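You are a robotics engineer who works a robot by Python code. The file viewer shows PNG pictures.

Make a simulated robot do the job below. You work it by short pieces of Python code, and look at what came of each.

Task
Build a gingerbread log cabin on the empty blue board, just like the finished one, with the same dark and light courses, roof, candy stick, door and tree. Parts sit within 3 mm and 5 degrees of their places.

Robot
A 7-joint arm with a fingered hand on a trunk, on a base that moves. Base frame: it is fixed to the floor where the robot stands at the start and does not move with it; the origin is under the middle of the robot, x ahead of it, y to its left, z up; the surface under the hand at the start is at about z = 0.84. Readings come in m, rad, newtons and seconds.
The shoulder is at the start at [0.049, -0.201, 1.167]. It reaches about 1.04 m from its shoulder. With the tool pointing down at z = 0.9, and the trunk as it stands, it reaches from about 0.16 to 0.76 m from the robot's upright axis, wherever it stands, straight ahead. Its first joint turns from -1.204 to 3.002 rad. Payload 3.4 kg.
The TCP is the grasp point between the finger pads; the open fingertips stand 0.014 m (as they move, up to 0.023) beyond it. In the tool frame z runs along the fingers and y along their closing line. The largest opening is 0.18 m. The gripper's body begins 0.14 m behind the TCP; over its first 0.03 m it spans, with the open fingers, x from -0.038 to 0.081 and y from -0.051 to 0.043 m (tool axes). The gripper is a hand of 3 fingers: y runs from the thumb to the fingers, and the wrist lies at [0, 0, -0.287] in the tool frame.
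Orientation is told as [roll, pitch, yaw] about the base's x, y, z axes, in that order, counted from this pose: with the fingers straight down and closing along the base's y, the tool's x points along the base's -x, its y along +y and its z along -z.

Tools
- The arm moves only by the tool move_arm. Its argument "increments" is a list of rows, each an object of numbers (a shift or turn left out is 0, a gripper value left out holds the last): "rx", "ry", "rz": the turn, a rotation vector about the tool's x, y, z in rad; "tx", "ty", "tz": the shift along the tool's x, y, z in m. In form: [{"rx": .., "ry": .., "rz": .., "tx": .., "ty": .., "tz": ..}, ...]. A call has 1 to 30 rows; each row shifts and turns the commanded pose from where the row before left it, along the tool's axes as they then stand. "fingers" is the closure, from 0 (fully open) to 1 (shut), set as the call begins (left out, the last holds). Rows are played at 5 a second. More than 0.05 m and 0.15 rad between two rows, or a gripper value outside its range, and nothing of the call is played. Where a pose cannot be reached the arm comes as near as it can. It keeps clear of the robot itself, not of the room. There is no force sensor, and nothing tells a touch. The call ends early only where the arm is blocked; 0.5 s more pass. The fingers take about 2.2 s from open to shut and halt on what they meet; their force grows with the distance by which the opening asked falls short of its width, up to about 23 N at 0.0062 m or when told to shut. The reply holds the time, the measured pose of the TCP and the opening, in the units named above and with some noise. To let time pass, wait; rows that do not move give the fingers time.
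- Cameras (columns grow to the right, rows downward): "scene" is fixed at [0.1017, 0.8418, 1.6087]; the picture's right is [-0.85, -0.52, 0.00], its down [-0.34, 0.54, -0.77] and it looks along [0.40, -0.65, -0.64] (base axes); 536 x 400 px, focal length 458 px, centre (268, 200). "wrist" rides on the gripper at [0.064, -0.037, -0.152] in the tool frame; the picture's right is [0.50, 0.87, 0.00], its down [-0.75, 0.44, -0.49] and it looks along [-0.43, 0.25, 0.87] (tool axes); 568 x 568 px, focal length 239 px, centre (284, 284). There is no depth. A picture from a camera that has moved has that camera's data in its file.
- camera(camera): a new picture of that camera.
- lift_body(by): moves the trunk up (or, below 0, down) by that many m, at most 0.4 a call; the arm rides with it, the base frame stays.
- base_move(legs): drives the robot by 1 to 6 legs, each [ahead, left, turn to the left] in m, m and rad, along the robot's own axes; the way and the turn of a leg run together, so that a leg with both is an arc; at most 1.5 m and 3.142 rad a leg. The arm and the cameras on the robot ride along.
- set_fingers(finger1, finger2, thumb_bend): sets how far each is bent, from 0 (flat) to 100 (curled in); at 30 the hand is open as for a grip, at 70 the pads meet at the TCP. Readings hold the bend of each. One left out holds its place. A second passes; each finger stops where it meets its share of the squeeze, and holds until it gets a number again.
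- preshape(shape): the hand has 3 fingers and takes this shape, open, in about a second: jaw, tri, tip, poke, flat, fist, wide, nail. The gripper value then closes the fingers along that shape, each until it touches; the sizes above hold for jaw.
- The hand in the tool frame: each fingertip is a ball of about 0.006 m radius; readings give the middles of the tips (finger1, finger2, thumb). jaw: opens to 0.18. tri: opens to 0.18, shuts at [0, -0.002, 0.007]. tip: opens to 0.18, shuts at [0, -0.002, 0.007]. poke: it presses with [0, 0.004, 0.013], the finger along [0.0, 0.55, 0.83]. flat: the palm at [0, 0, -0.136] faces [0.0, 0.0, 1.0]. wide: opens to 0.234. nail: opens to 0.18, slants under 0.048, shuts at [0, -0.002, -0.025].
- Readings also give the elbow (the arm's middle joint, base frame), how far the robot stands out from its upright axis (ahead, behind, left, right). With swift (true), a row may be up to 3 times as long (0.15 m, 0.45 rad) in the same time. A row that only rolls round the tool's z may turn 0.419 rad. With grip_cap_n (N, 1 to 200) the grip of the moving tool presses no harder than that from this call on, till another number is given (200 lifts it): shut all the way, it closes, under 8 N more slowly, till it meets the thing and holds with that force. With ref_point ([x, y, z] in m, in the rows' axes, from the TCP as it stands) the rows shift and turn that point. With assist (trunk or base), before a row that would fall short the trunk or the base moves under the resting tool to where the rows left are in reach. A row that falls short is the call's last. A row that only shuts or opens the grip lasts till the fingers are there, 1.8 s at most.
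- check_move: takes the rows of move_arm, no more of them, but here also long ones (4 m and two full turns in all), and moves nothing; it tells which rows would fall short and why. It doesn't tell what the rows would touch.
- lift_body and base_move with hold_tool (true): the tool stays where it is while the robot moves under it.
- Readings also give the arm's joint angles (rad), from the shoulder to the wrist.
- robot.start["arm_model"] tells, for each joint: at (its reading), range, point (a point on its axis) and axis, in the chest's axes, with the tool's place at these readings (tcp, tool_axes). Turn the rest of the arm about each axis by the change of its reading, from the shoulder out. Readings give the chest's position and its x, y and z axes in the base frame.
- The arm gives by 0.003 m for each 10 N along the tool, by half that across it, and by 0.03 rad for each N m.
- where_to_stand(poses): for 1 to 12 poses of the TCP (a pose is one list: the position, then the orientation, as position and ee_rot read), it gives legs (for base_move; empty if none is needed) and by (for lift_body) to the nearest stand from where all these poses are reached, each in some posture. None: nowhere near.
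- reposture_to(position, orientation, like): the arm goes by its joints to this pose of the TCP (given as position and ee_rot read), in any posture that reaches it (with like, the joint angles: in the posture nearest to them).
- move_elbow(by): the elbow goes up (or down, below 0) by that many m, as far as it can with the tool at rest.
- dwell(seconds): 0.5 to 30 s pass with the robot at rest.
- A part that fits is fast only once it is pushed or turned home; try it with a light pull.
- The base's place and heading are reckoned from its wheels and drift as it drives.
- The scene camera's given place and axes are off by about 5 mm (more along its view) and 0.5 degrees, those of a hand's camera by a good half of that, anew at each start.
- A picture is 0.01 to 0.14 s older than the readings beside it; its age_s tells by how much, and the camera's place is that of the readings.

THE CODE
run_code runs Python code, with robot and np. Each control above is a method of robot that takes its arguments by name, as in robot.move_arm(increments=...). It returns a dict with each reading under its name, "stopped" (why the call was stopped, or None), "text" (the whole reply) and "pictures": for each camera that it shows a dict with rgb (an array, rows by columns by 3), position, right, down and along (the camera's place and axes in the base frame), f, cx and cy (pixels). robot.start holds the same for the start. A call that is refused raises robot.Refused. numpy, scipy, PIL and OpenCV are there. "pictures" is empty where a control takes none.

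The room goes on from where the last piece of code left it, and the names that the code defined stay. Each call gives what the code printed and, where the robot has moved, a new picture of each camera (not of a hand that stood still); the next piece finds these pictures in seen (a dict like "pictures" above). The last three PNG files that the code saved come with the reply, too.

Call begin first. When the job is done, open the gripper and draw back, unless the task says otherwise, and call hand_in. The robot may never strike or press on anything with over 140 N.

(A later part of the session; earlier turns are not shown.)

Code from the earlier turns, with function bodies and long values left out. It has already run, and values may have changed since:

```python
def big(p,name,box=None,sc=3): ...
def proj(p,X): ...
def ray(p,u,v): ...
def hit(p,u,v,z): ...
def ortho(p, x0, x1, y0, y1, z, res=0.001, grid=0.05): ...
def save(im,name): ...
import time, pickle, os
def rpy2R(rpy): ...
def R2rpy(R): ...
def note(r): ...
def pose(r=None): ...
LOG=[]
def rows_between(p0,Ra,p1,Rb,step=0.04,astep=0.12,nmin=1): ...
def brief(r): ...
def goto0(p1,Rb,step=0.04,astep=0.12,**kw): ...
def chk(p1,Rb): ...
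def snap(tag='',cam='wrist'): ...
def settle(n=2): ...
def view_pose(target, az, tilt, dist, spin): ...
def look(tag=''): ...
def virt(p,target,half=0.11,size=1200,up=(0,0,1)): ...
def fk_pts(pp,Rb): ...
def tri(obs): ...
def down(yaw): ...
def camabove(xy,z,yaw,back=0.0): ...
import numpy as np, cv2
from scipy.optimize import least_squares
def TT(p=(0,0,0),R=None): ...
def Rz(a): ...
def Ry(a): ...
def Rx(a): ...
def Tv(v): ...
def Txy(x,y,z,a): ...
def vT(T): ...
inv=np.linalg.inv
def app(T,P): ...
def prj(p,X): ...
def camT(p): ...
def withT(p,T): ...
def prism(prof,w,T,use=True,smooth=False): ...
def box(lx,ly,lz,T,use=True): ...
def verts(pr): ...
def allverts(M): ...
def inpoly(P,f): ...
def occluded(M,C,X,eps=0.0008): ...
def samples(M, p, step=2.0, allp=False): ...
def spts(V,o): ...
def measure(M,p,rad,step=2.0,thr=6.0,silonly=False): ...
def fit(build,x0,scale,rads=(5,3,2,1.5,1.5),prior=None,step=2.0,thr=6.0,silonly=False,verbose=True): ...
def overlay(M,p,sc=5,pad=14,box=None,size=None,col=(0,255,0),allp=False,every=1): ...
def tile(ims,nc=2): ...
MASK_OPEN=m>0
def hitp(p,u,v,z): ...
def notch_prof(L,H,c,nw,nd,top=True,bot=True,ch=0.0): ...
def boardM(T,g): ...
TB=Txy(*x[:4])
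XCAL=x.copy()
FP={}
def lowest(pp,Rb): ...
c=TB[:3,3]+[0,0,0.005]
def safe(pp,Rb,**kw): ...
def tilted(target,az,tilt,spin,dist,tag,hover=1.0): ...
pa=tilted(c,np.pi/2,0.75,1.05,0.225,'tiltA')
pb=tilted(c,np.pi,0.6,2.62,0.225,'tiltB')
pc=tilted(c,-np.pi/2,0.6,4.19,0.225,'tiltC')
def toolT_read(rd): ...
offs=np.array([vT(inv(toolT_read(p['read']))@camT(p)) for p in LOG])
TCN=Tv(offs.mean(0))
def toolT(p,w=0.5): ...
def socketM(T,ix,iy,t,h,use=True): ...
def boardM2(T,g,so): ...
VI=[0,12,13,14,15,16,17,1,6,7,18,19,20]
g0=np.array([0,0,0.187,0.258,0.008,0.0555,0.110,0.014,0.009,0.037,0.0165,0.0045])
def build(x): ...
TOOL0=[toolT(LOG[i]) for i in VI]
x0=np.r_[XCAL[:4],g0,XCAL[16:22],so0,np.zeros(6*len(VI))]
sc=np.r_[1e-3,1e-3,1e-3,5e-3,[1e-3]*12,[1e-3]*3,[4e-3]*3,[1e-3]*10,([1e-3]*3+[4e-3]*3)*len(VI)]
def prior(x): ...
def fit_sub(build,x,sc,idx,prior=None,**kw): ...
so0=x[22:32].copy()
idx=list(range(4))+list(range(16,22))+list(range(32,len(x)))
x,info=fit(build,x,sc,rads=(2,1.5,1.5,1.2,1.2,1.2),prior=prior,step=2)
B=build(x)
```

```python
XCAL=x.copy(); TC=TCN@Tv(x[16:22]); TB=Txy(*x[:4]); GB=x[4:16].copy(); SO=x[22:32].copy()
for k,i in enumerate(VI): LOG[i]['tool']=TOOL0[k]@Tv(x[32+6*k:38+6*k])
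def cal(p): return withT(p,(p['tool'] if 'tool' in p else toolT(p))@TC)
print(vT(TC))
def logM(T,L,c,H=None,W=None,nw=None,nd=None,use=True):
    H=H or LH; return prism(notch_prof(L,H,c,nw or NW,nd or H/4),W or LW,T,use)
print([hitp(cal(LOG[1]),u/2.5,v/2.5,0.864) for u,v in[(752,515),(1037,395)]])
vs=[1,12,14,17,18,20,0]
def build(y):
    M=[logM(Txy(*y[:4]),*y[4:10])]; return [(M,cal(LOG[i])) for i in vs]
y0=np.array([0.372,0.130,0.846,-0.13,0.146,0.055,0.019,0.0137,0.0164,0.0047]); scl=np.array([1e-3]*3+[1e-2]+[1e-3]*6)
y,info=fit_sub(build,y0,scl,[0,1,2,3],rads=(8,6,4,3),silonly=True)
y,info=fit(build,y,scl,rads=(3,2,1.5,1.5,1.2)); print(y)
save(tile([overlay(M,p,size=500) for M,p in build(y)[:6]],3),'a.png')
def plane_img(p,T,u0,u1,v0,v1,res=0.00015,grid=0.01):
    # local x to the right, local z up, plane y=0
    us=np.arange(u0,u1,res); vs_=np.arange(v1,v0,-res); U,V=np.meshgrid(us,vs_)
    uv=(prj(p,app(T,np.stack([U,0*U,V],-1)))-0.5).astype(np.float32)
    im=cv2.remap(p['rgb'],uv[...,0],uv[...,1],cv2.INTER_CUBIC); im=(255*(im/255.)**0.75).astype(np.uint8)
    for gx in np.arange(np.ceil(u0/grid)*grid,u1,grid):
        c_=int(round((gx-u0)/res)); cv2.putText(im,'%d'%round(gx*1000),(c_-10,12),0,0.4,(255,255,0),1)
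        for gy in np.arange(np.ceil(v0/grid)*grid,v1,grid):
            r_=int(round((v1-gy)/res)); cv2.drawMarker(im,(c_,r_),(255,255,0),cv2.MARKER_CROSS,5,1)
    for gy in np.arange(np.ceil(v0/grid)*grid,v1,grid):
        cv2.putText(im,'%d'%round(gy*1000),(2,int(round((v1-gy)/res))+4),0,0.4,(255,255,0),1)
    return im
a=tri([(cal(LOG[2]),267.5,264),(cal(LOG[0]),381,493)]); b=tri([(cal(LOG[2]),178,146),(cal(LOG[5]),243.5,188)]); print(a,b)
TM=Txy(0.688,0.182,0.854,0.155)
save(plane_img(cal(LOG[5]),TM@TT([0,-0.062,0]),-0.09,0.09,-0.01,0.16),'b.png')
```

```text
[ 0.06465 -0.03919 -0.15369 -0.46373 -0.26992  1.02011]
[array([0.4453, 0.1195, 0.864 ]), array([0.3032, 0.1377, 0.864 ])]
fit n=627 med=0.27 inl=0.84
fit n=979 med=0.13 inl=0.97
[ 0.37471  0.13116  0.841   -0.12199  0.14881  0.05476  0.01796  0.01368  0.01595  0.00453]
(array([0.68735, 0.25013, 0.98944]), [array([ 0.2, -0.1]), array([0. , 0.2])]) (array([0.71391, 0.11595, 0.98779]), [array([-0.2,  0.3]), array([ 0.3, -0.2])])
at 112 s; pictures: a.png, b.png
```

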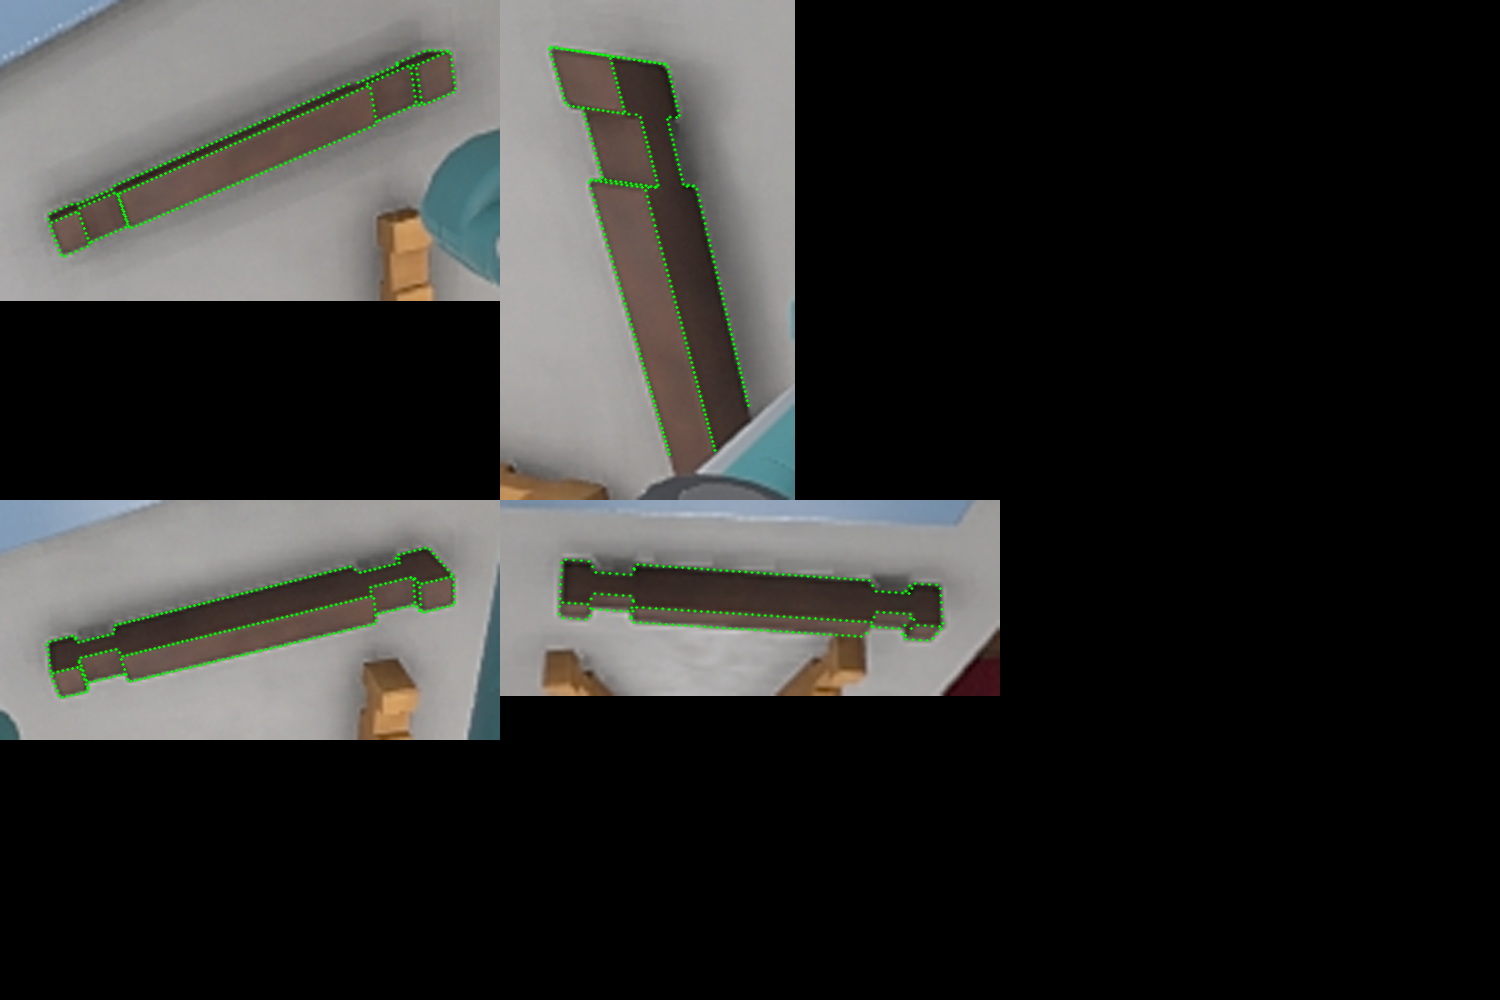

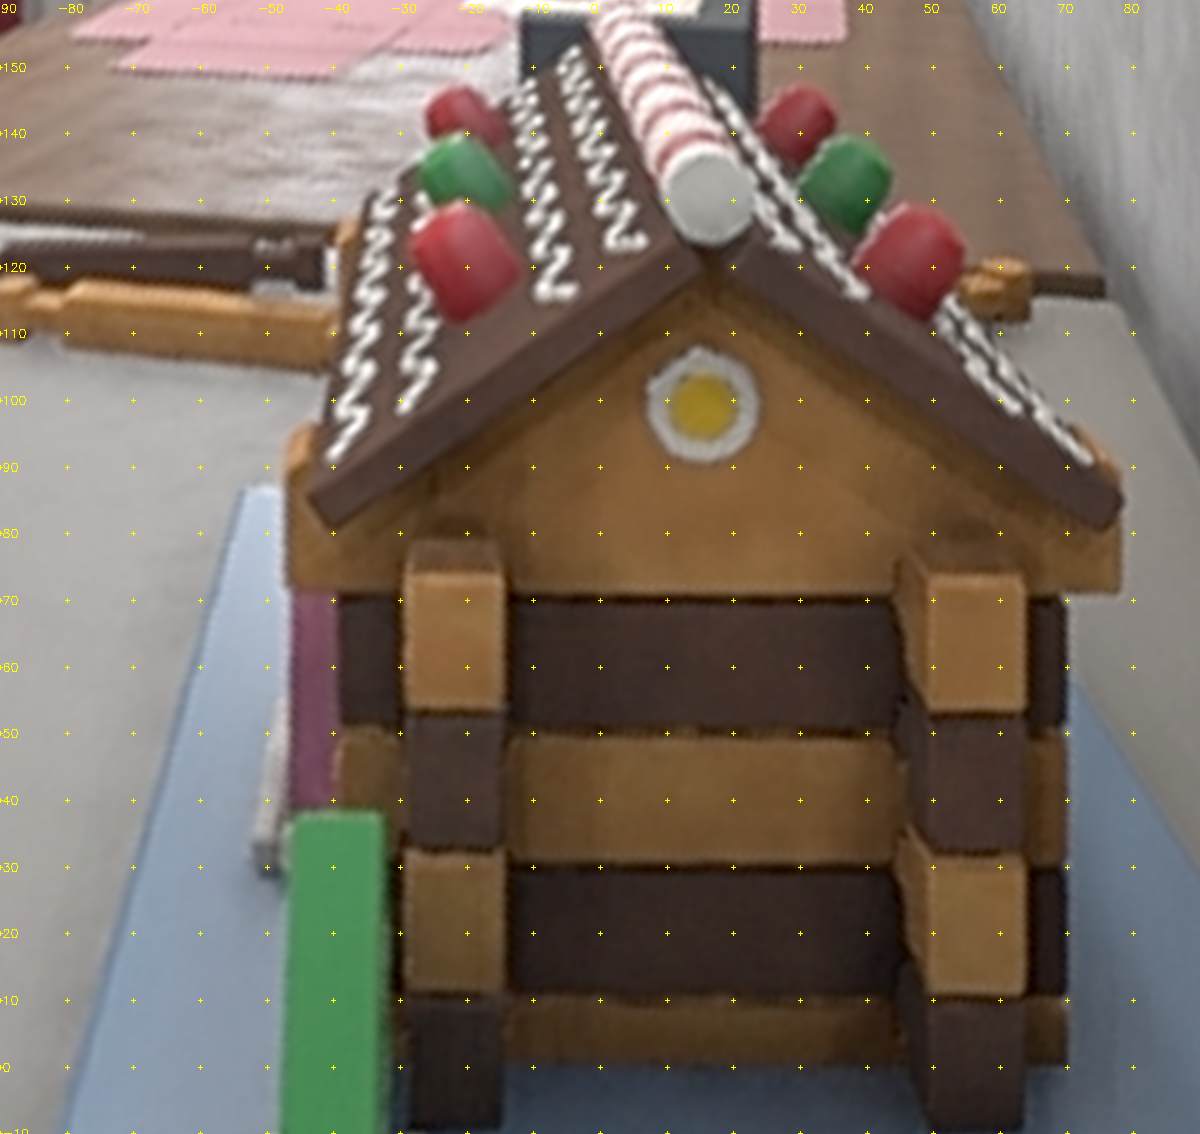

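```python
safe([0.40,-0.05,1.0],down(2.6))
pa=tilted([0.375,0.131,0.85],np.pi/2,0.85,1.05,0.205,'logside')
pb=tilted([0.385,-0.29,0.875],np.pi/2+0.25,0.8,1.3,0.24,'doorside')
for q in(pa,pb): q['mask']=MASK_OPEN
save(plane_img(cal(pa),Txy(0.37471,0.13116,0.841,-0.122)@TT([0,-0.007,0]),-0.085,0.085,-0.012,0.04,0.00011),'a.png')
save(virt(cal(pb),[0.385,-0.29,0.865],0.05,900)['rgb'],'b.png')
```

```text
logside 21 pos [0.3761 0.1392 0.9404] rpy [0.509, -0.706, 0.861] camT [ 0.0638 -0.0386 -0.1529] [-0.4666 -0.2683  1.0213] q [2.026, 0.621, -2.14, 2.162, -1.192, 0.298, 1.695]
doorside 22 pos [ 0.3884 -0.3017  0.9899] rpy [0.474, -0.669, 1.126] camT [ 0.0643 -0.037  -0.1526] [-0.4645 -0.2725  1.0239] q [2.217, 1.546, -2.182, 1.766, -0.778, 1.545, 0.457]
at 131 s; pictures: scene, wrist, a.png, b.png
```

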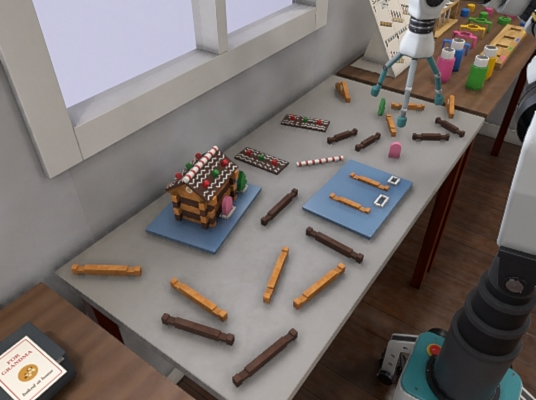

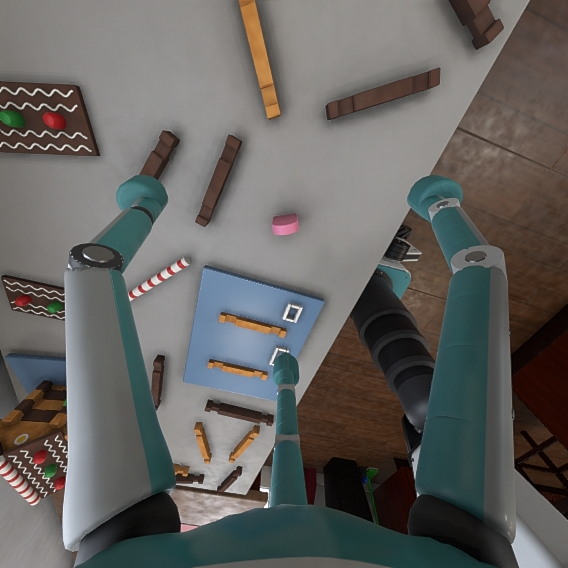

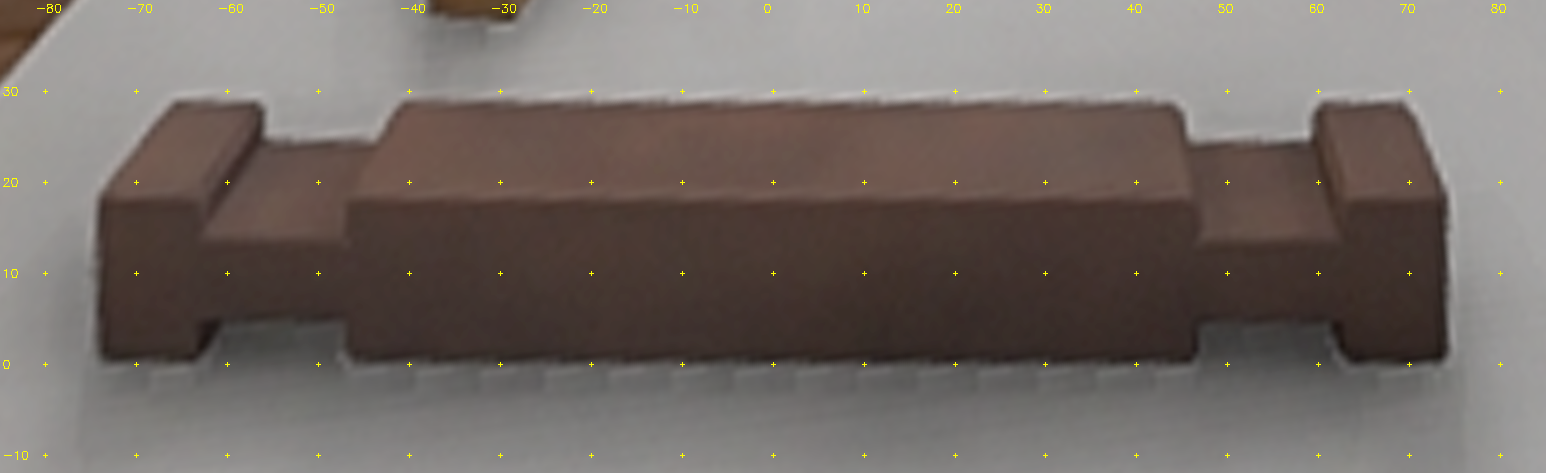

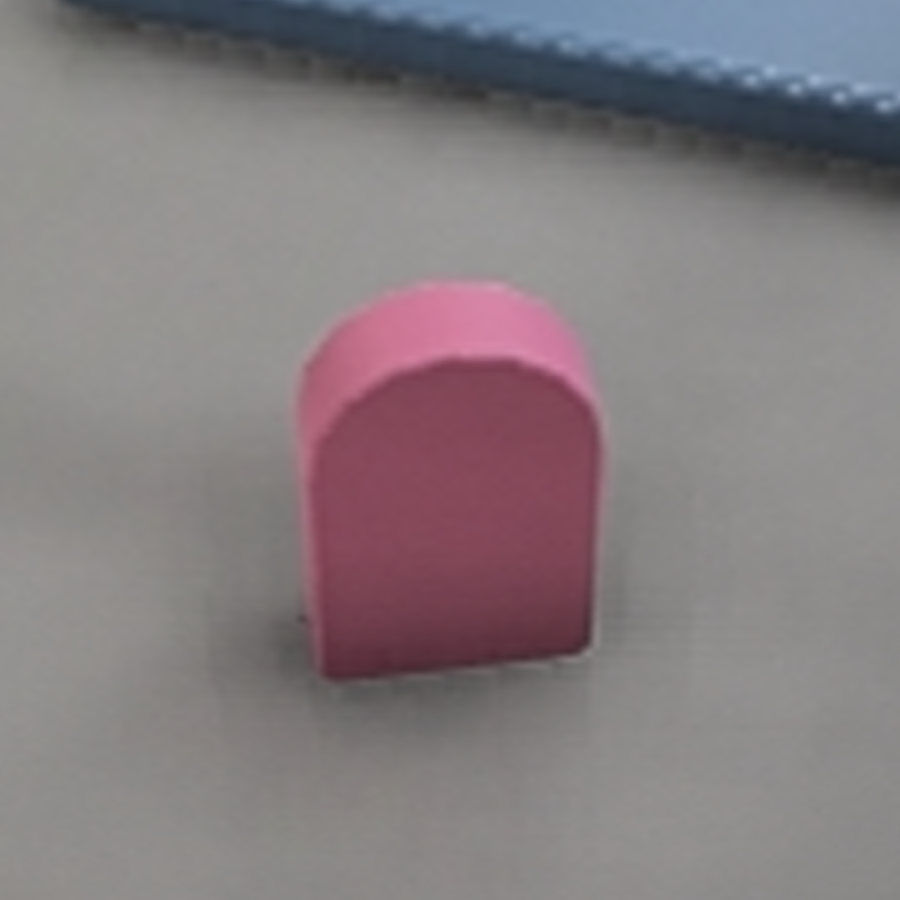

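```python
def gable_prof(Lg,he,ang,lip,lh,c,nw,nd):
    # Lg half length, he height of slope at the lip's foot, lip = lip thickness, lh lip height
    xa=Lg-lip; top=he+xa*np.tan(ang)
    b=[[-Lg,0]]
    for cc in(-c,c): b+=[[cc-nw/2,0],[cc-nw/2,nd],[cc+nw/2,nd],[cc+nw/2,0]]
    return b+[[Lg,0],[Lg,lh],[xa,lh],[xa,he],[0,top],[-xa,he],[-xa,lh],[-Lg,lh]]
def circ(r,n=16,c=(0,0),a0=0,a1=2*np.pi,end=False): a=np.linspace(a0,a1,n,endpoint=end); return [[c[0]+r*np.cos(t),c[1]+r*np.sin(t)] for t in a]
def door_prof(w,h): return [[-w/2,0],[w/2,0]]+circ(w/2,11,(0,h-w/2),0,np.pi,True)
def tree_prof(tw,th,w1,h1,w2,w3,h): return [[-tw/2,0],[tw/2,0],[tw/2,th],[w1/2,th],[w2/2,h1],[w3/2,h1],[0,h],[-w3/2,h1],[-w2/2,h1],[-w1/2,th],[-tw/2,th]]
Y90=TT(R=Rz(np.pi/2))
names='H W cx cy Ls Ll Lg he ang lip lh  px pz pang pw pt pl  sz sr sl  dx dw dh dt'.split()
m0=dict(H=0.0202,W=0.014,cx=0.0367,cy=0.055,Ls=0.110,Ll=0.149,Lg=0.0625,he=0.012,ang=0.61,lip=0.004,lh=0.02,px=0.029,pz=0.105,pang=0.61,pw=0.068,pt=0.005,pl=0.149,sz=0.1335,sr=0.0062,sl=0.142,dx=-0.0612,dw=0.032,dh=0.046,dt=0.012)
def cabinM(T,m):
    M=[];H=m['H']
    for sg in(1,-1):
        M.append(prism(notch_prof(m['Ls'],H/2,m['cx'],0.0164,H/4,True,False),m['W'],T@TT([0,sg*m['cy'],0])))
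        for k in range(4): M.append(prism(notch_prof(m['Ll'],H,m['cy'],0.016,H/4),m['W'],T@TT([sg*m['cx'],0,k*H])@Y90))
        for k in range(3): M.append(prism(notch_prof(m['Ls'],H,m['cx'],0.016,H/4),m['W'],T@TT([0,sg*m['cy'],(k+.5)*H])))
        M.append(prism(gable_prof(m['Lg'],m['he'],m['ang'],m['lip'],m['lh'],m['cx'],0.016,H/4),m['W'],T@TT([0,sg*m['cy'],3.5*H])))
        M.append(box(m['pw'],m['pl'],m['pt'],T@TT([sg*m['px'],0,m['pz']],Ry(sg*m['pang']))))
    M.append(prism(circ(m['sr']),m['sl'],T@TT([0,0,m['sz']]),True,True))
    M.append(prism(door_prof(m['dw'],m['dh']),m['dt'],T@TT([m['dx'],0,0])@Y90,True,True))
    return M
vs=[2,5,3,4,1]
nm=len(names)
def build(y):
    M=cabinM(Txy(*y[:4]),dict(zip(names,y[4:4+nm]))); o=4+nm
    return [(M,withT(LOG[i],toolT(LOG[i])@Tv(y[o+6*k:o+6*k+6])@TC)) for k,i in enumerate(vs)]
y0=np.r_[0.7006,0.183,0.854,0.195,[m0[n] for n in names],np.zeros(6*len(vs))]
scl=np.r_[1e-3,1e-3,1e-3,1e-2,[1e-2 if 'ang' in n else 1e-3 for n in names],([1e-3]*3+[4e-3]*3)*len(vs)]
def prior(y): return np.r_[(y[4:4+nm]-y0[4:4+nm])/(scl[4:4+nm]*3),(y[4+nm:].reshape(-1,6)/np.array([5e-4]*3+[1.2e-3]*3)).ravel()]
t0=time.time()
y,info=fit_sub(build,y0,scl,[0,1,2,3],rads=(4,3,2))
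y,info=fit(build,y,scl,rads=(2.5,2,1.5,1.5,1.2),prior=prior); print(time.time()-t0)
print(y[:4],{n:round(v*1000,2) for n,v in zip(names,y[4:4+nm])}); print(y[4+nm:].reshape(-1,6)*1000)
B=build(y); save(overlay(*B[0],size=1200),'a.png'); save(overlay(*B[1],size=1200),'b.png')
```

```text
fit n=5498 med=0.45 inl=0.65
fit n=5242 med=0.16 inl=0.84
4.129974842071533
[0.70368 0.18449 0.8544  0.14697] {'H': np.float64(20.13), 'W': np.float64(13.71), 'cx': np.float64(37.08), 'cy': np.float64(55.05), 'Ls': np.float64(109.2), 'Ll': np.float64(148.93), 'Lg': np.float64(62.66), 'he': np.float64(13.08), 'ang': np.float64(612.52), 'lip': np.float64(5.27), 'lh': np.float64(18.01), 'px': np.float64(28.55), 'pz': np.float64(104.4), 'pang': np.float64(611.27), 'pw': np.float64(65.37), 'pt': np.float64(5.73), 'pl': np.float64(149.52), 'sz': np.float64(132.11), 'sr': np.float64(6.52), 'sl': np.float64(140.3), 'dx': np.float64(-61.55), 'dw': np.float64(31.95), 'dh': np.float64(49.86), 'dt': np.float64(10.97)}
[[ 0.18297 -0.26389 -0.53702  0.23752  0.13978  0.17648]
 [ 0.09315 -0.02944  0.31281 -0.03658  0.13252  0.02449]
 [ 0.25972 -0.04109 -0.1037   0.10972  0.23424  0.17563]
 [ 0.45807 -0.23904  0.01898  0.50829  0.9227   0.19431]
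 [-0.47156  0.19385 -0.38784  0.05096 -0.53461 -0.65806]]
at 131 s; pictures: a.png, b.png
```

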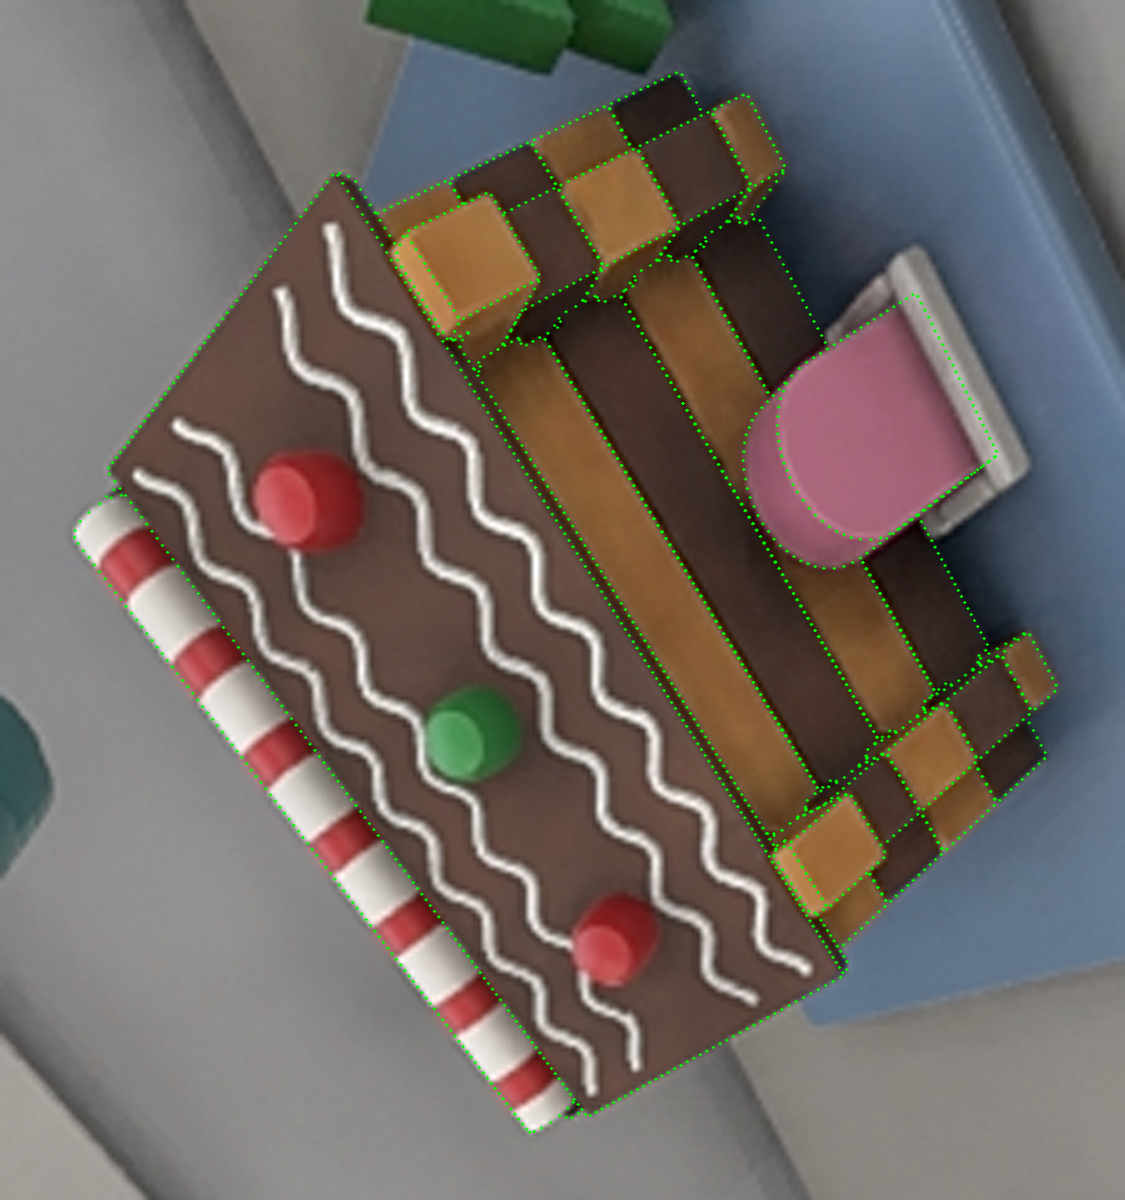

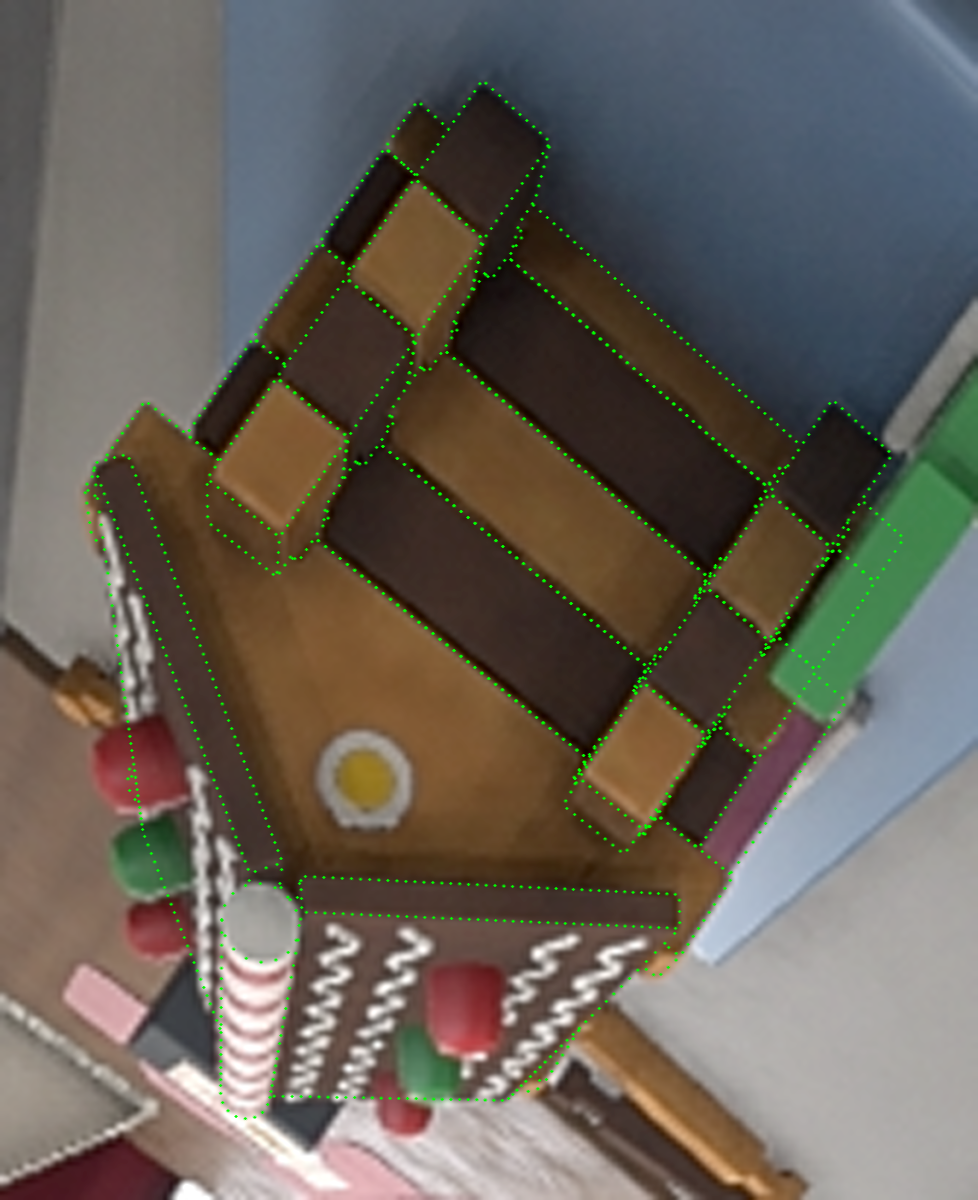

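```python
MC=dict(zip(names,y[4:4+nm])); TM=Txy(*y[:4])
src2=r'''
FDIR=[np.array([np.cos(np.pi/6),0.5,0]),np.array([-np.cos(np.pi/6),0.5,0]),np.array([0,-1.,0])]
def finger_spheres(tips,body=True):
    S=[];Z=np.array([0,0,1.])
    for k,(t,e) in enumerate(zip(tips,FDIR)):
        t=np.array(t,float); r=t@e; z=t[2]; b=np.array([0.022,-0.147]); L1,L2=0.080,0.0915
        d=np.array([r,z])-b; D=np.linalg.norm(d); a=(L1*L1-L2*L2+D*D)/(2*D); h=np.sqrt(max(0,L1*L1-a*a))
        kn=b+a*d/D+h*np.array([d[1],-d[0]])/D
        u=(np.array([r,z])-kn)/L2; n=np.array([u[1],-u[0]])
        lat=t-r*e-z*Z
        P3=lambda q: q[0]*e+q[1]*Z+lat
        T2=np.array([r,z])
        S.append(np.r_[t,0.006,k])
        for s_ in(-0.005,-0.009,-0.013,-0.016): S.append(np.r_[P3(T2+s_*u+0.006*n),0.0112,k])
        for s_ in np.arange(-0.025,-L2,-0.006): S.append(np.r_[P3(T2+s_*u),0.0072,k])
        S.append(np.r_[P3(kn),0.011,k])
        for f in np.linspace(0.1,1,9): S.append(np.r_[P3(kn+(b-kn)*f),0.009+0.006*f,k])
    if body:
        for z in(-0.165,-0.19): S.append([0,0,z,0.045,3])
        S.append([0.064,-0.037,-0.175,0.025,3])
    return np.array(S)
_u=np.random.RandomState(0).randn(120,3); _u/=np.linalg.norm(_u,axis=1)[:,None]
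def finger_mask(tips,grow=3):
    p=withT(dict(f=238.9,cx=284,cy=284),TC); m=np.zeros((568,568),np.uint8)
    for s in finger_spheres(tips,False):
        uv=prj(p,s[:3]+s[3]*_u); cv2.fillConvexPoly(m,cv2.convexHull(np.round(uv-.5).astype(np.int32)),1)
    if grow: m=cv2.dilate(m,cv2.getStructuringElement(cv2.MORPH_ELLIPSE,(2*grow+1,2*grow+1))); m[490:]=1
    return m>0
def prism_dist(pr,P):
    Q=app(inv(pr['T']),P); f=pr['prof']; q=Q[:,[0,2]]; e=np.roll(f,-1,0)-f
    t=np.clip(((q[:,None]-f)*e).sum(2)/((e*e).sum(1)+1e-15),0,1); d=np.linalg.norm(q[:,None]-f-t[...,None]*e,axis=2).min(1)
    d=np.where(inpoly(q,f),-d,d); dy=abs(Q[:,1])-pr['w']/2
    return np.where((d<0)&(dy<0),np.maximum(d,dy),np.hypot(np.maximum(d,0),np.maximum(dy,0)))
def clearance(Ttool,tips,M):
    S=finger_spheres(tips); P=app(Ttool,S[:,:3]); D=np.stack([prism_dist(pr,P)-S[:,3] for pr in M])
    i,j=np.unravel_index(D.argmin(),D.shape); return round(D[i,j]*1000,1),int(i),int(S[j,4]),int(j)
def tips_d(df,dt,z=0.007): return [FDIR[0]*df+[0,0,z],FDIR[1]*df+[0,0,z],FDIR[2]*dt+[0,0,z]]
'''
open('fing.py','w').write(src2); exec(src2)
ims=[]
for key in [('jaw',0.5),('jaw',0.8),('jaw',0.9),('jaw',0.85)]:
    p,r=FP[key]; m=finger_mask(r['fingertips'],0).astype(np.uint8)
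    im=cv2.resize(p['rgb'],None,fx=4,fy=4,interpolation=cv2.INTER_CUBIC); m=cv2.resize(m*255,None,fx=4,fy=4,interpolation=cv2.INTER_LINEAR)>127
    cs,_=cv2.findContours(m.astype(np.uint8),cv2.RETR_LIST,cv2.CHAIN_APPROX_NONE); cv2.drawContours(im,cs,-1,(255,255,0),1)
    for t in r['fingertips']:
        uv=prj(withT(p,TC),np.array(t)+0.006*_u)*4; cv2.polylines(im,[cv2.convexHull(uv.astype(np.int32))],True,(255,0,0),1)
    ims.append(im[800:1450,740:1540])
save(tile(ims),'a.png')
```

```text
at 131 s; pictures: a.png
```

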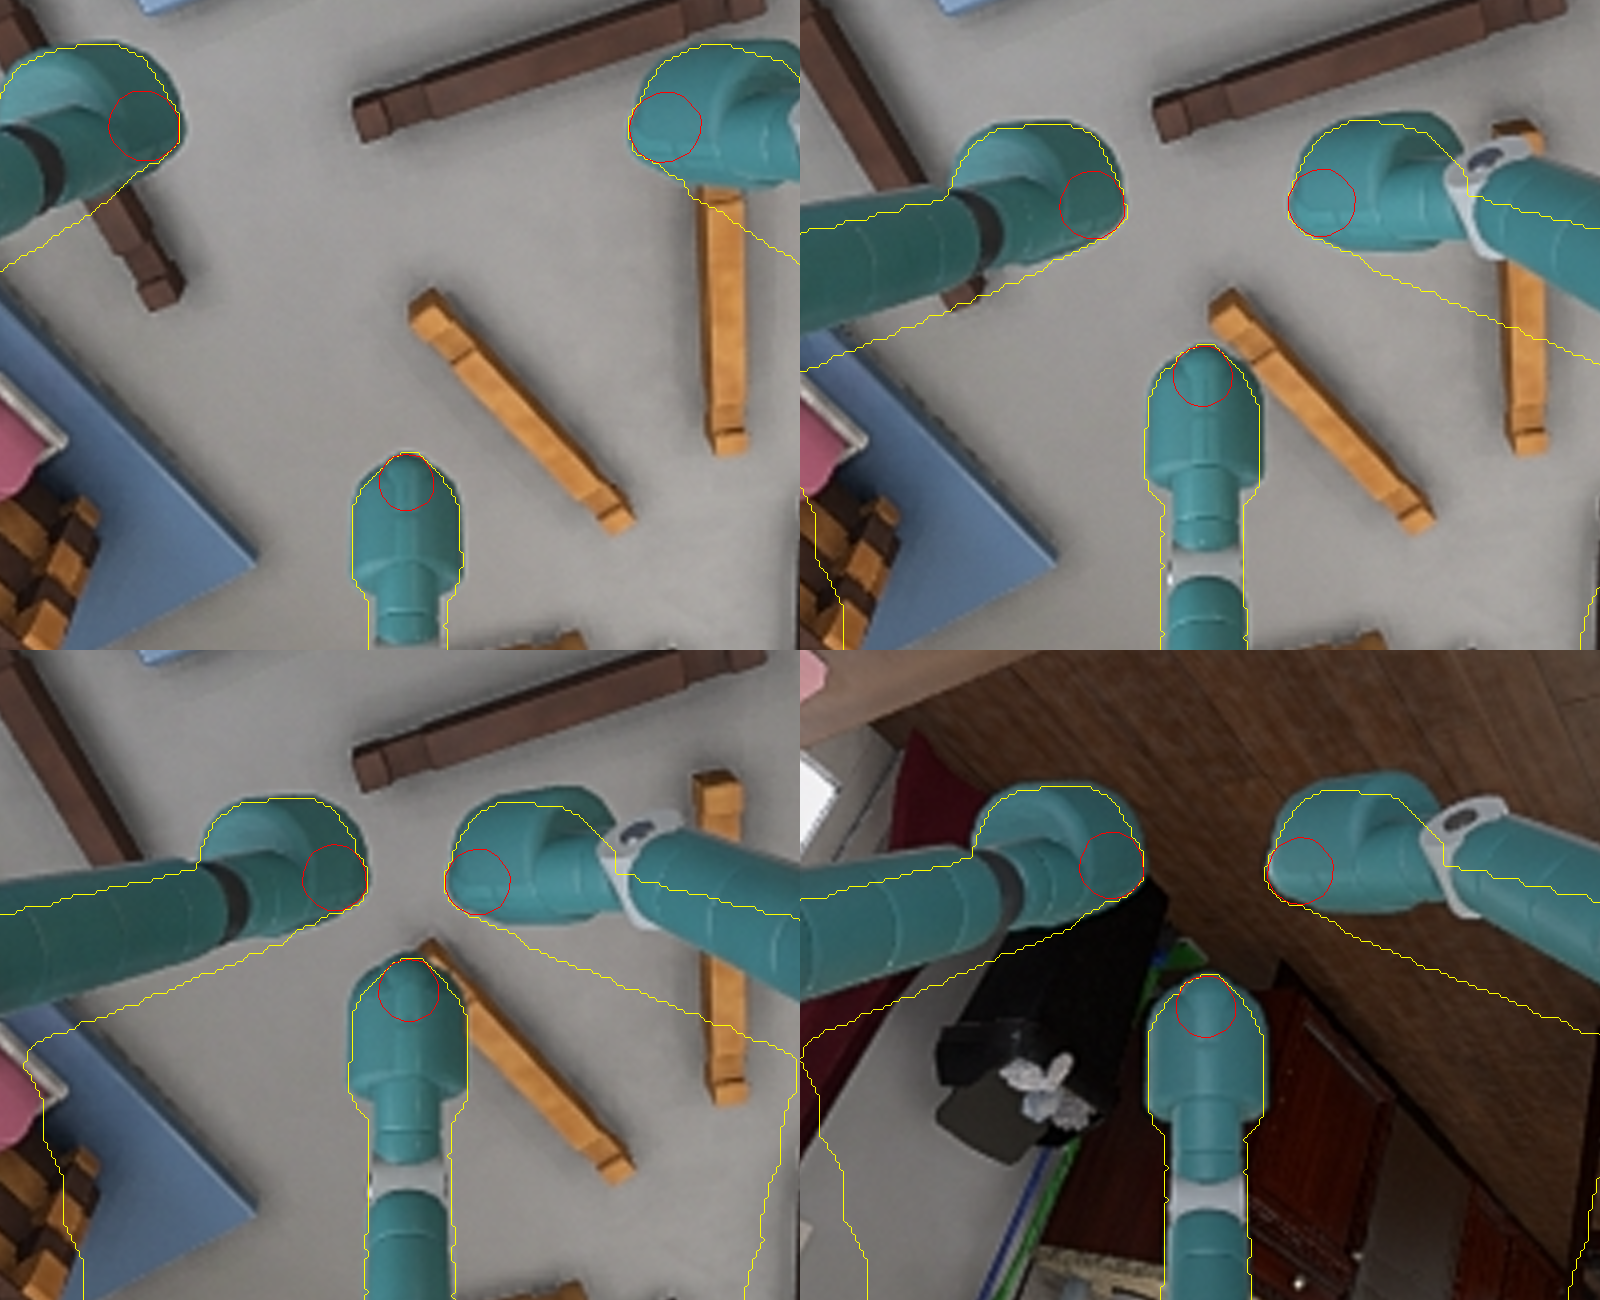

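```python
pc=withT(dict(f=238.9,cx=284,cy=284),TC)
obs=[((96,256),(0.0956,0.0061)),((146,264),(0.0236,0.0066)),((183,272),(0.0035,0.0068)),((58,252),(0.0201,-0.0245))]
for xx in(0.005,0.008):
  K=[]
  for (u,v),t in obs:
    d=ray(pc,u,v); X=pc['position']+d*(xx-pc['position'][0])/d[0]; K.append([-X[1],X[2]]); print(xx,X.round(4),np.hypot(-X[1]-t[0],X[2]-t[1]).round(4))
p,r=FP[('jaw',0.85)]; m=finger_mask(r['fingertips'],0).astype(np.uint8)
im=p['rgb'].copy(); cs,_=cv2.findContours(m,cv2.RETR_LIST,cv2.CHAIN_APPROX_NONE); cv2.drawContours(im,cs,-1,(255,255,0),1); big(im,'a.png',sc=2)
print(finger_spheres(r['fingertips']).round(4)[-28:])
```

```text
0.005 [ 0.005  -0.0789 -0.0782] 0.086
0.005 [ 0.005  -0.0659 -0.0704] 0.0879
0.005 [ 0.005  -0.0534 -0.0647] 0.0872
0.005 [ 0.005  -0.0863 -0.084 ] 0.089
0.008 [ 0.008  -0.0769 -0.082 ] 0.0901
0.008 [ 0.008  -0.0645 -0.0746] 0.0909
0.008 [ 0.008  -0.0527 -0.0692] 0.0905
0.008 [ 0.008  -0.084  -0.0875] 0.0897
[[-0.0001 -0.0288  0.0019  0.0112  2.    ]
 [-0.0001 -0.0305 -0.0017  0.0112  2.    ]
 [-0.0001 -0.0317 -0.0044  0.0112  2.    ]
 [-0.0001 -0.0301 -0.0151  0.0072  2.    ]
 [-0.0001 -0.0326 -0.0206  0.0072  2.    ]
 [-0.0001 -0.0351 -0.026   0.0072  2.    ]
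 [-0.0001 -0.0376 -0.0315  0.0072  2.    ]
 [-0.0001 -0.0401 -0.0369  0.0072  2.    ]
 [-0.0001 -0.0426 -0.0424  0.0072  2.    ]
 [-0.0001 -0.0451 -0.0478  0.0072  2.    ]
 [-0.0001 -0.0476 -0.0533  0.0072  2.    ]
 [-0.0001 -0.0501 -0.0587  0.0072  2.    ]
 [-0.0001 -0.0527 -0.0641  0.0072  2.    ]
 [-0.0001 -0.0552 -0.0696  0.0072  2.    ]
 [-0.0001 -0.0577 -0.075   0.0072  2.    ]
 [-0.0001 -0.0579 -0.0755  0.011   2.    ]
 [-0.0001 -0.0543 -0.0827  0.0096  2.    ]
 [-0.0001 -0.0503 -0.0907  0.0103  2.    ]
 [-0.0001 -0.0462 -0.0987  0.011   2.    ]
 [-0.0001 -0.0422 -0.1068  0.0116  2.    ]
 [-0.0001 -0.0382 -0.1148  0.0123  2.    ]
 [-0.0001 -0.0341 -0.1229  0.013   2.    ]
 [-0.0001 -0.0301 -0.1309  0.0136  2.    ]
 [-0.0001 -0.026  -0.139   0.0143  2.    ]
 [-0.0001 -0.022  -0.147   0.015   2.    ]
 [ 0.      0.     -0.165   0.045   3.    ]
 [ 0.      0.     -0.19    0.045   3.    ]
 [ 0.064  -0.037  -0.175   0.025   3.    ]]
at 131 s; pictures: a.png
```

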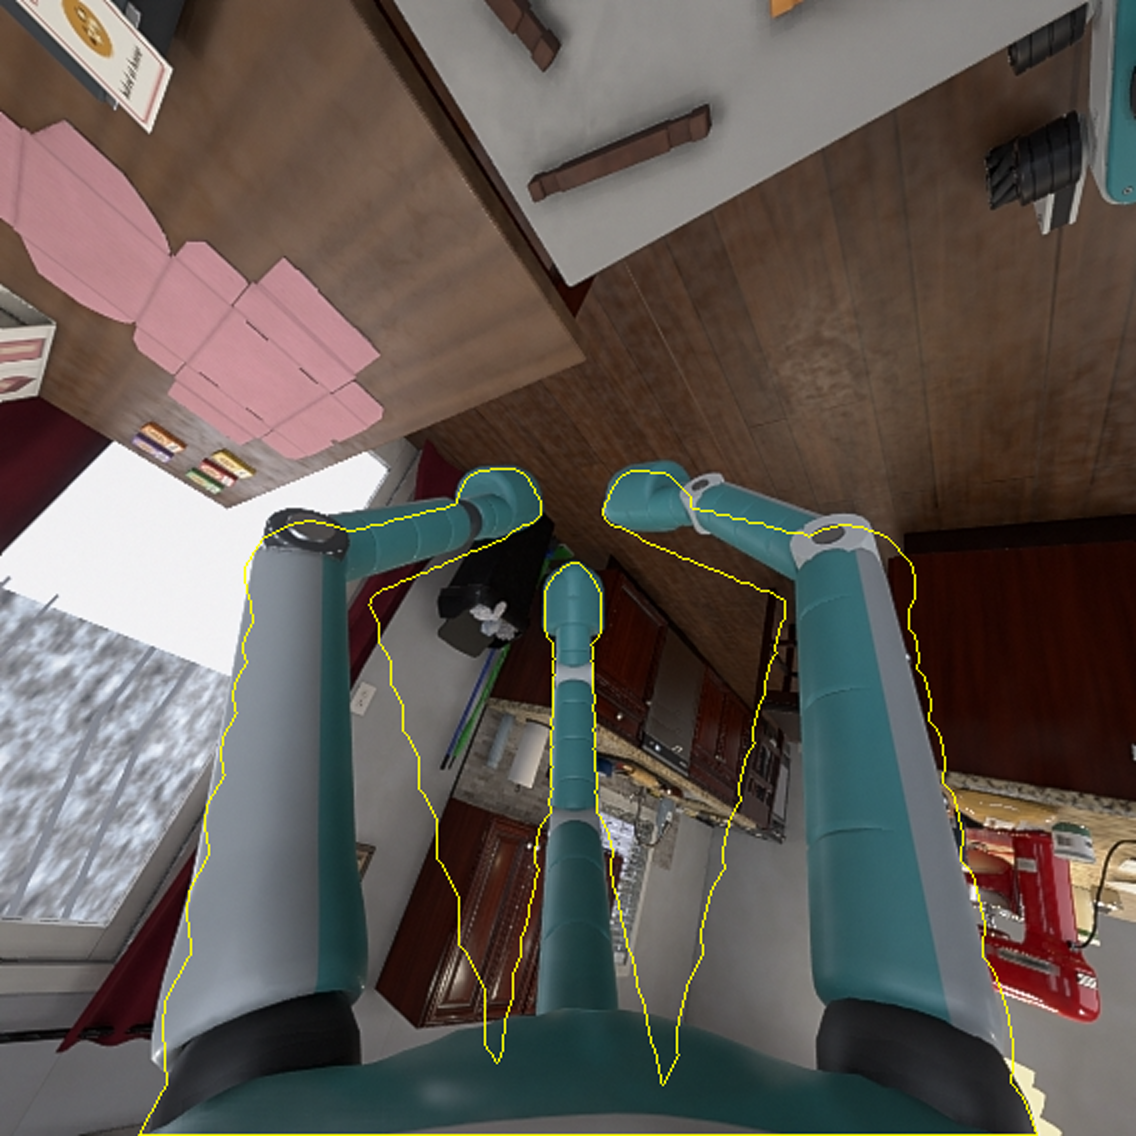

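```python
K=np.array([[76.9,-82],[64.5,-74.6],[52.7,-69.2],[84,-87.5]])/1000
o=least_squares(lambda z:np.r_[np.hypot(*(K-z[:2]).T)-z[2],(z[1]+0.15)*0.02],[0.02,-0.15,0.09]).x; print(o)
src2=src2.replace("b=np.array([0.022,-0.147]); L1,L2=0.080,0.0915","b=np.array([%.4f,%.4f]); L1,L2=%.4f,0.0903"%tuple(o)).replace("P3(T2+s_*u),0.0072","P3(T2+s_*u+0.002*n*(1+s_/L2)),0.0068").replace("P3(kn),0.011,k","P3(kn),0.009,k").replace("0.009+0.006*f","0.0075+0.004*f").replace("T2+s_*u+0.006*n","T2+s_*u+0.0055*n")
open('fing.py','w').write(src2); exec(src2)
LH,LW,NW,ND=0.018,0.0137,0.016,0.0045
PITCH=0.0201; CX=0.0368; CY=0.055; ZT=0.8405
# part frames: origin at the centre of the log
def PL(T,use=True): return [prism(notch_prof(0.1488,LH,0.0549,NW,ND),LW,T@TT([0,0,-LH/2]),use)]
def PS(T,use=True): return [prism(notch_prof(0.1094,LH,0.0367,NW,ND),LW,T@TT([0,0,-LH/2]),use)]
def shot(tag='',n=2):
    settle(n); p=snap(tag); p['mask']=finger_mask(p['read']['fingertips']); p['T0']=toolT(p); CUR['T']=p['T0']; CUR['p']=p; return p
CUR={}
def C(p,T=None): return withT(p,(p['T0'] if T is None else T)@TC)
def rel(Tdes,Tnow=None,step=0.04,astep=0.12,check=True,**kw):
    Tnow=CUR['T'] if Tnow is None else Tnow
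    rows=rows_between(Tnow[:3,3],Tnow[:3,:3],Tdes[:3,3],Tdes[:3,:3],step,astep)
    for i in range(0,len(rows),30):
        if check:
            t=robot.check_move(increments=rows[i:i+30])['text']
            if 'every row' not in t: raise RuntimeError(t)
        r=note(robot.move_arm(increments=rows[i:i+30],**kw))
        if r['stopped']: CUR['T']=toolT_read(r); raise RuntimeError('STOPPED '+r['text'])
    CUR['T']=Tdes.copy(); return r
def Tdown(p,yaw): return TT(p,down(yaw))
def yaw_of(T): return R2rpy(T[:3,:3])[2]%(2*np.pi)
def grip(c,**kw):
    r=note(robot.move_arm(increments=[{}],fingers=c,**kw)); r=settle(2); print('grip',c,'w',r['width'],r['bend'],r['fingertips']); return r
def fit_table(P,guess,pics,z=None,rads=(8,6,4,3,2,1.5,1.2),others=[],freez=False):
    def b(y): M=P(Txy(y[0],y[1],y[3],y[2]))+others; return [(M,C(p)) for p in pics]
    y0=np.r_[guess[:3],z]
    y,info=fit(b,y0,[1e-3,1e-3,1e-2,1e-3],rads=rads[:-3],prior=lambda y:(y[3:]-z)/1e-4,silonly=True,verbose=False) if len(rads)>3 else (y0,None)
    y,info=fit(b,y,[1e-3,1e-3,1e-2,1e-3],rads=rads[-3:],prior=lambda y:(y[3:]-z)/(2e-3 if freez else 1e-4),verbose=False)
    print('table fit',y.round(4),'n',info['n'],'med %.2f inl %.2f'%(info['med'],info['inl']))
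    return y,info
p=shot('x'); grip(0.75)
rel(Tdown([0.40,-0.05,1.0],2.0))
g=[0.3747,0.1312,-0.122]
rel(Tdown([g[0],g[1],0.93],g[2]+np.pi)@TT([0,0.0055,0]))
p=shot('hover1'); y,info=fit_table(PL,g,[p],0.850,freez=True)
save(overlay(PL(Txy(y[0],y[1],y[3],y[2])),C(p),size=1000,pad=40),'a.png')
```

```text
[ 0.02088 -0.15971  0.09582]
grip 0.75 w 0.0441 [60.0, 60.0, 60.0] [[0.025, 0.0144, 0.008], [-0.0247, 0.0136, 0.0064], [-0.0005, -0.0289, 0.0071]]
table fit [ 0.3747  0.1318 -0.1232  0.85  ] n 276 med 0.07 inl 0.96
at 140 s; pictures: scene, wrist, a.png
```

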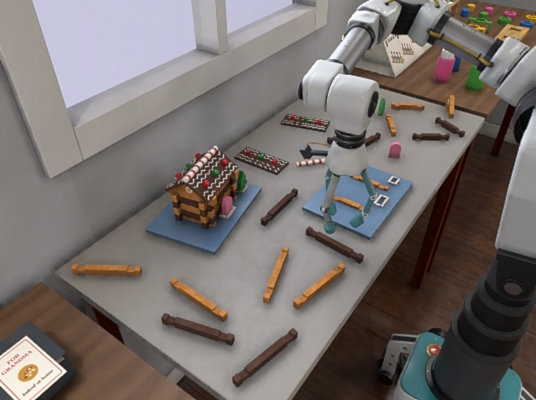

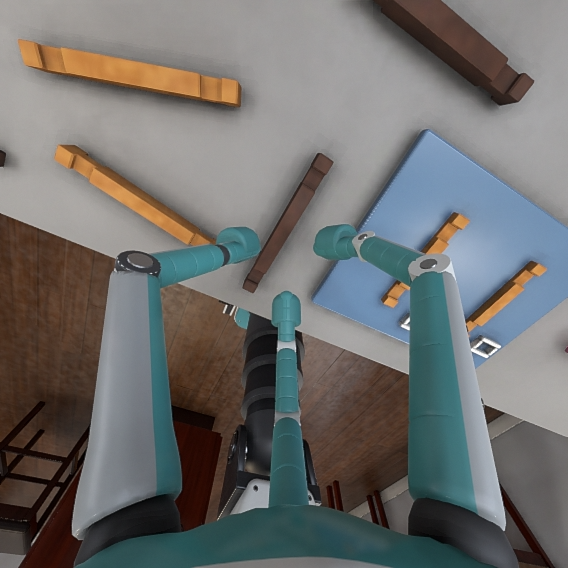

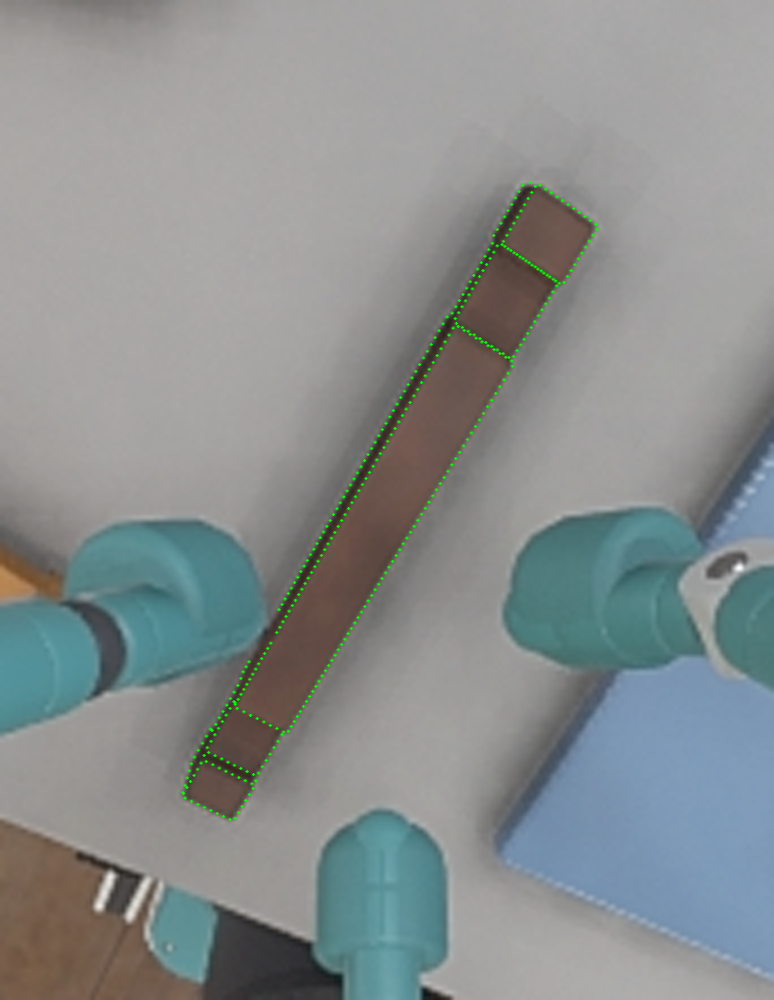

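```python
GOFF=np.array([0,0.0055,-0.010])   # TCP relative to the log centre, tool axes
def grasp_T(y,yaw,dz=0): return Tdown([y[0],y[1],y[3]+dz],yaw)@TT(GOFF)
def near_yaw(a,ref): return a+np.pi*np.round((ref-a)/np.pi)
yaw=near_yaw(y[2],yaw_of(CUR['T']))
rel(grasp_T(y,yaw,0.025)); p=shot('g1'); y,info=fit_table(PL,y,[p],0.850,rads=(3,2,1.5,1.2),freez=True)
print('err',(vT(inv(grasp_T(y,near_yaw(y[2],yaw),0.025))@p['T0'])*1000).round(1))
rel(grasp_T(y,near_yaw(y[2],yaw)),step=0.008); p=shot('g2'); y,info=fit_table(PL,y,[p],0.850,rads=(3,2,1.5,1.2),freez=True)
print('err',(vT(inv(grasp_T(y,near_yaw(y[2],yaw)))@p['T0'])*1000).round(1))
r=grip(1.0,grip_cap_n=7)
p=shot('g3'); y2,info=fit_table(PL,y,[p],0.850,rads=(4,3,2,1.5,1.2),freez=True)
print('in hand',(vT(inv(p['T0'])@Txy(y2[0],y2[1],y2[3],y2[2]))).round(4))
save(overlay(PL(Txy(y2[0],y2[1],y2[3],y2[2])),C(p),size=1000,pad=40),'a.png')
```

```text
table fit [ 0.3751  0.132  -0.1239  0.8507] n 332 med 0.06 inl 0.97
err [ 0.6  1.6 -0.7 -7.   2.  -3.4]
table fit [ 0.3748  0.1311 -0.1226  0.8503] n 368 med 0.08 inl 0.94
err [-1.  -0.6  1.4  3.5 -5.1  5. ]
grip 1.0 w 0.014 [70.0, 70.0, 65.0] [[0.0058, 0.0048, 0.0057], [-0.0039, 0.0059, 0.0069], [-0.0003, -0.0166, 0.0065]]
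table fit [ 0.3762  0.1324 -0.107   0.8511] n 209 med 0.31 inl 0.55
in hand [ 0.0022 -0.0064  0.0078  3.1379 -0.0322 -0.0078]
at 146 s; pictures: scene, wrist, a.png
```

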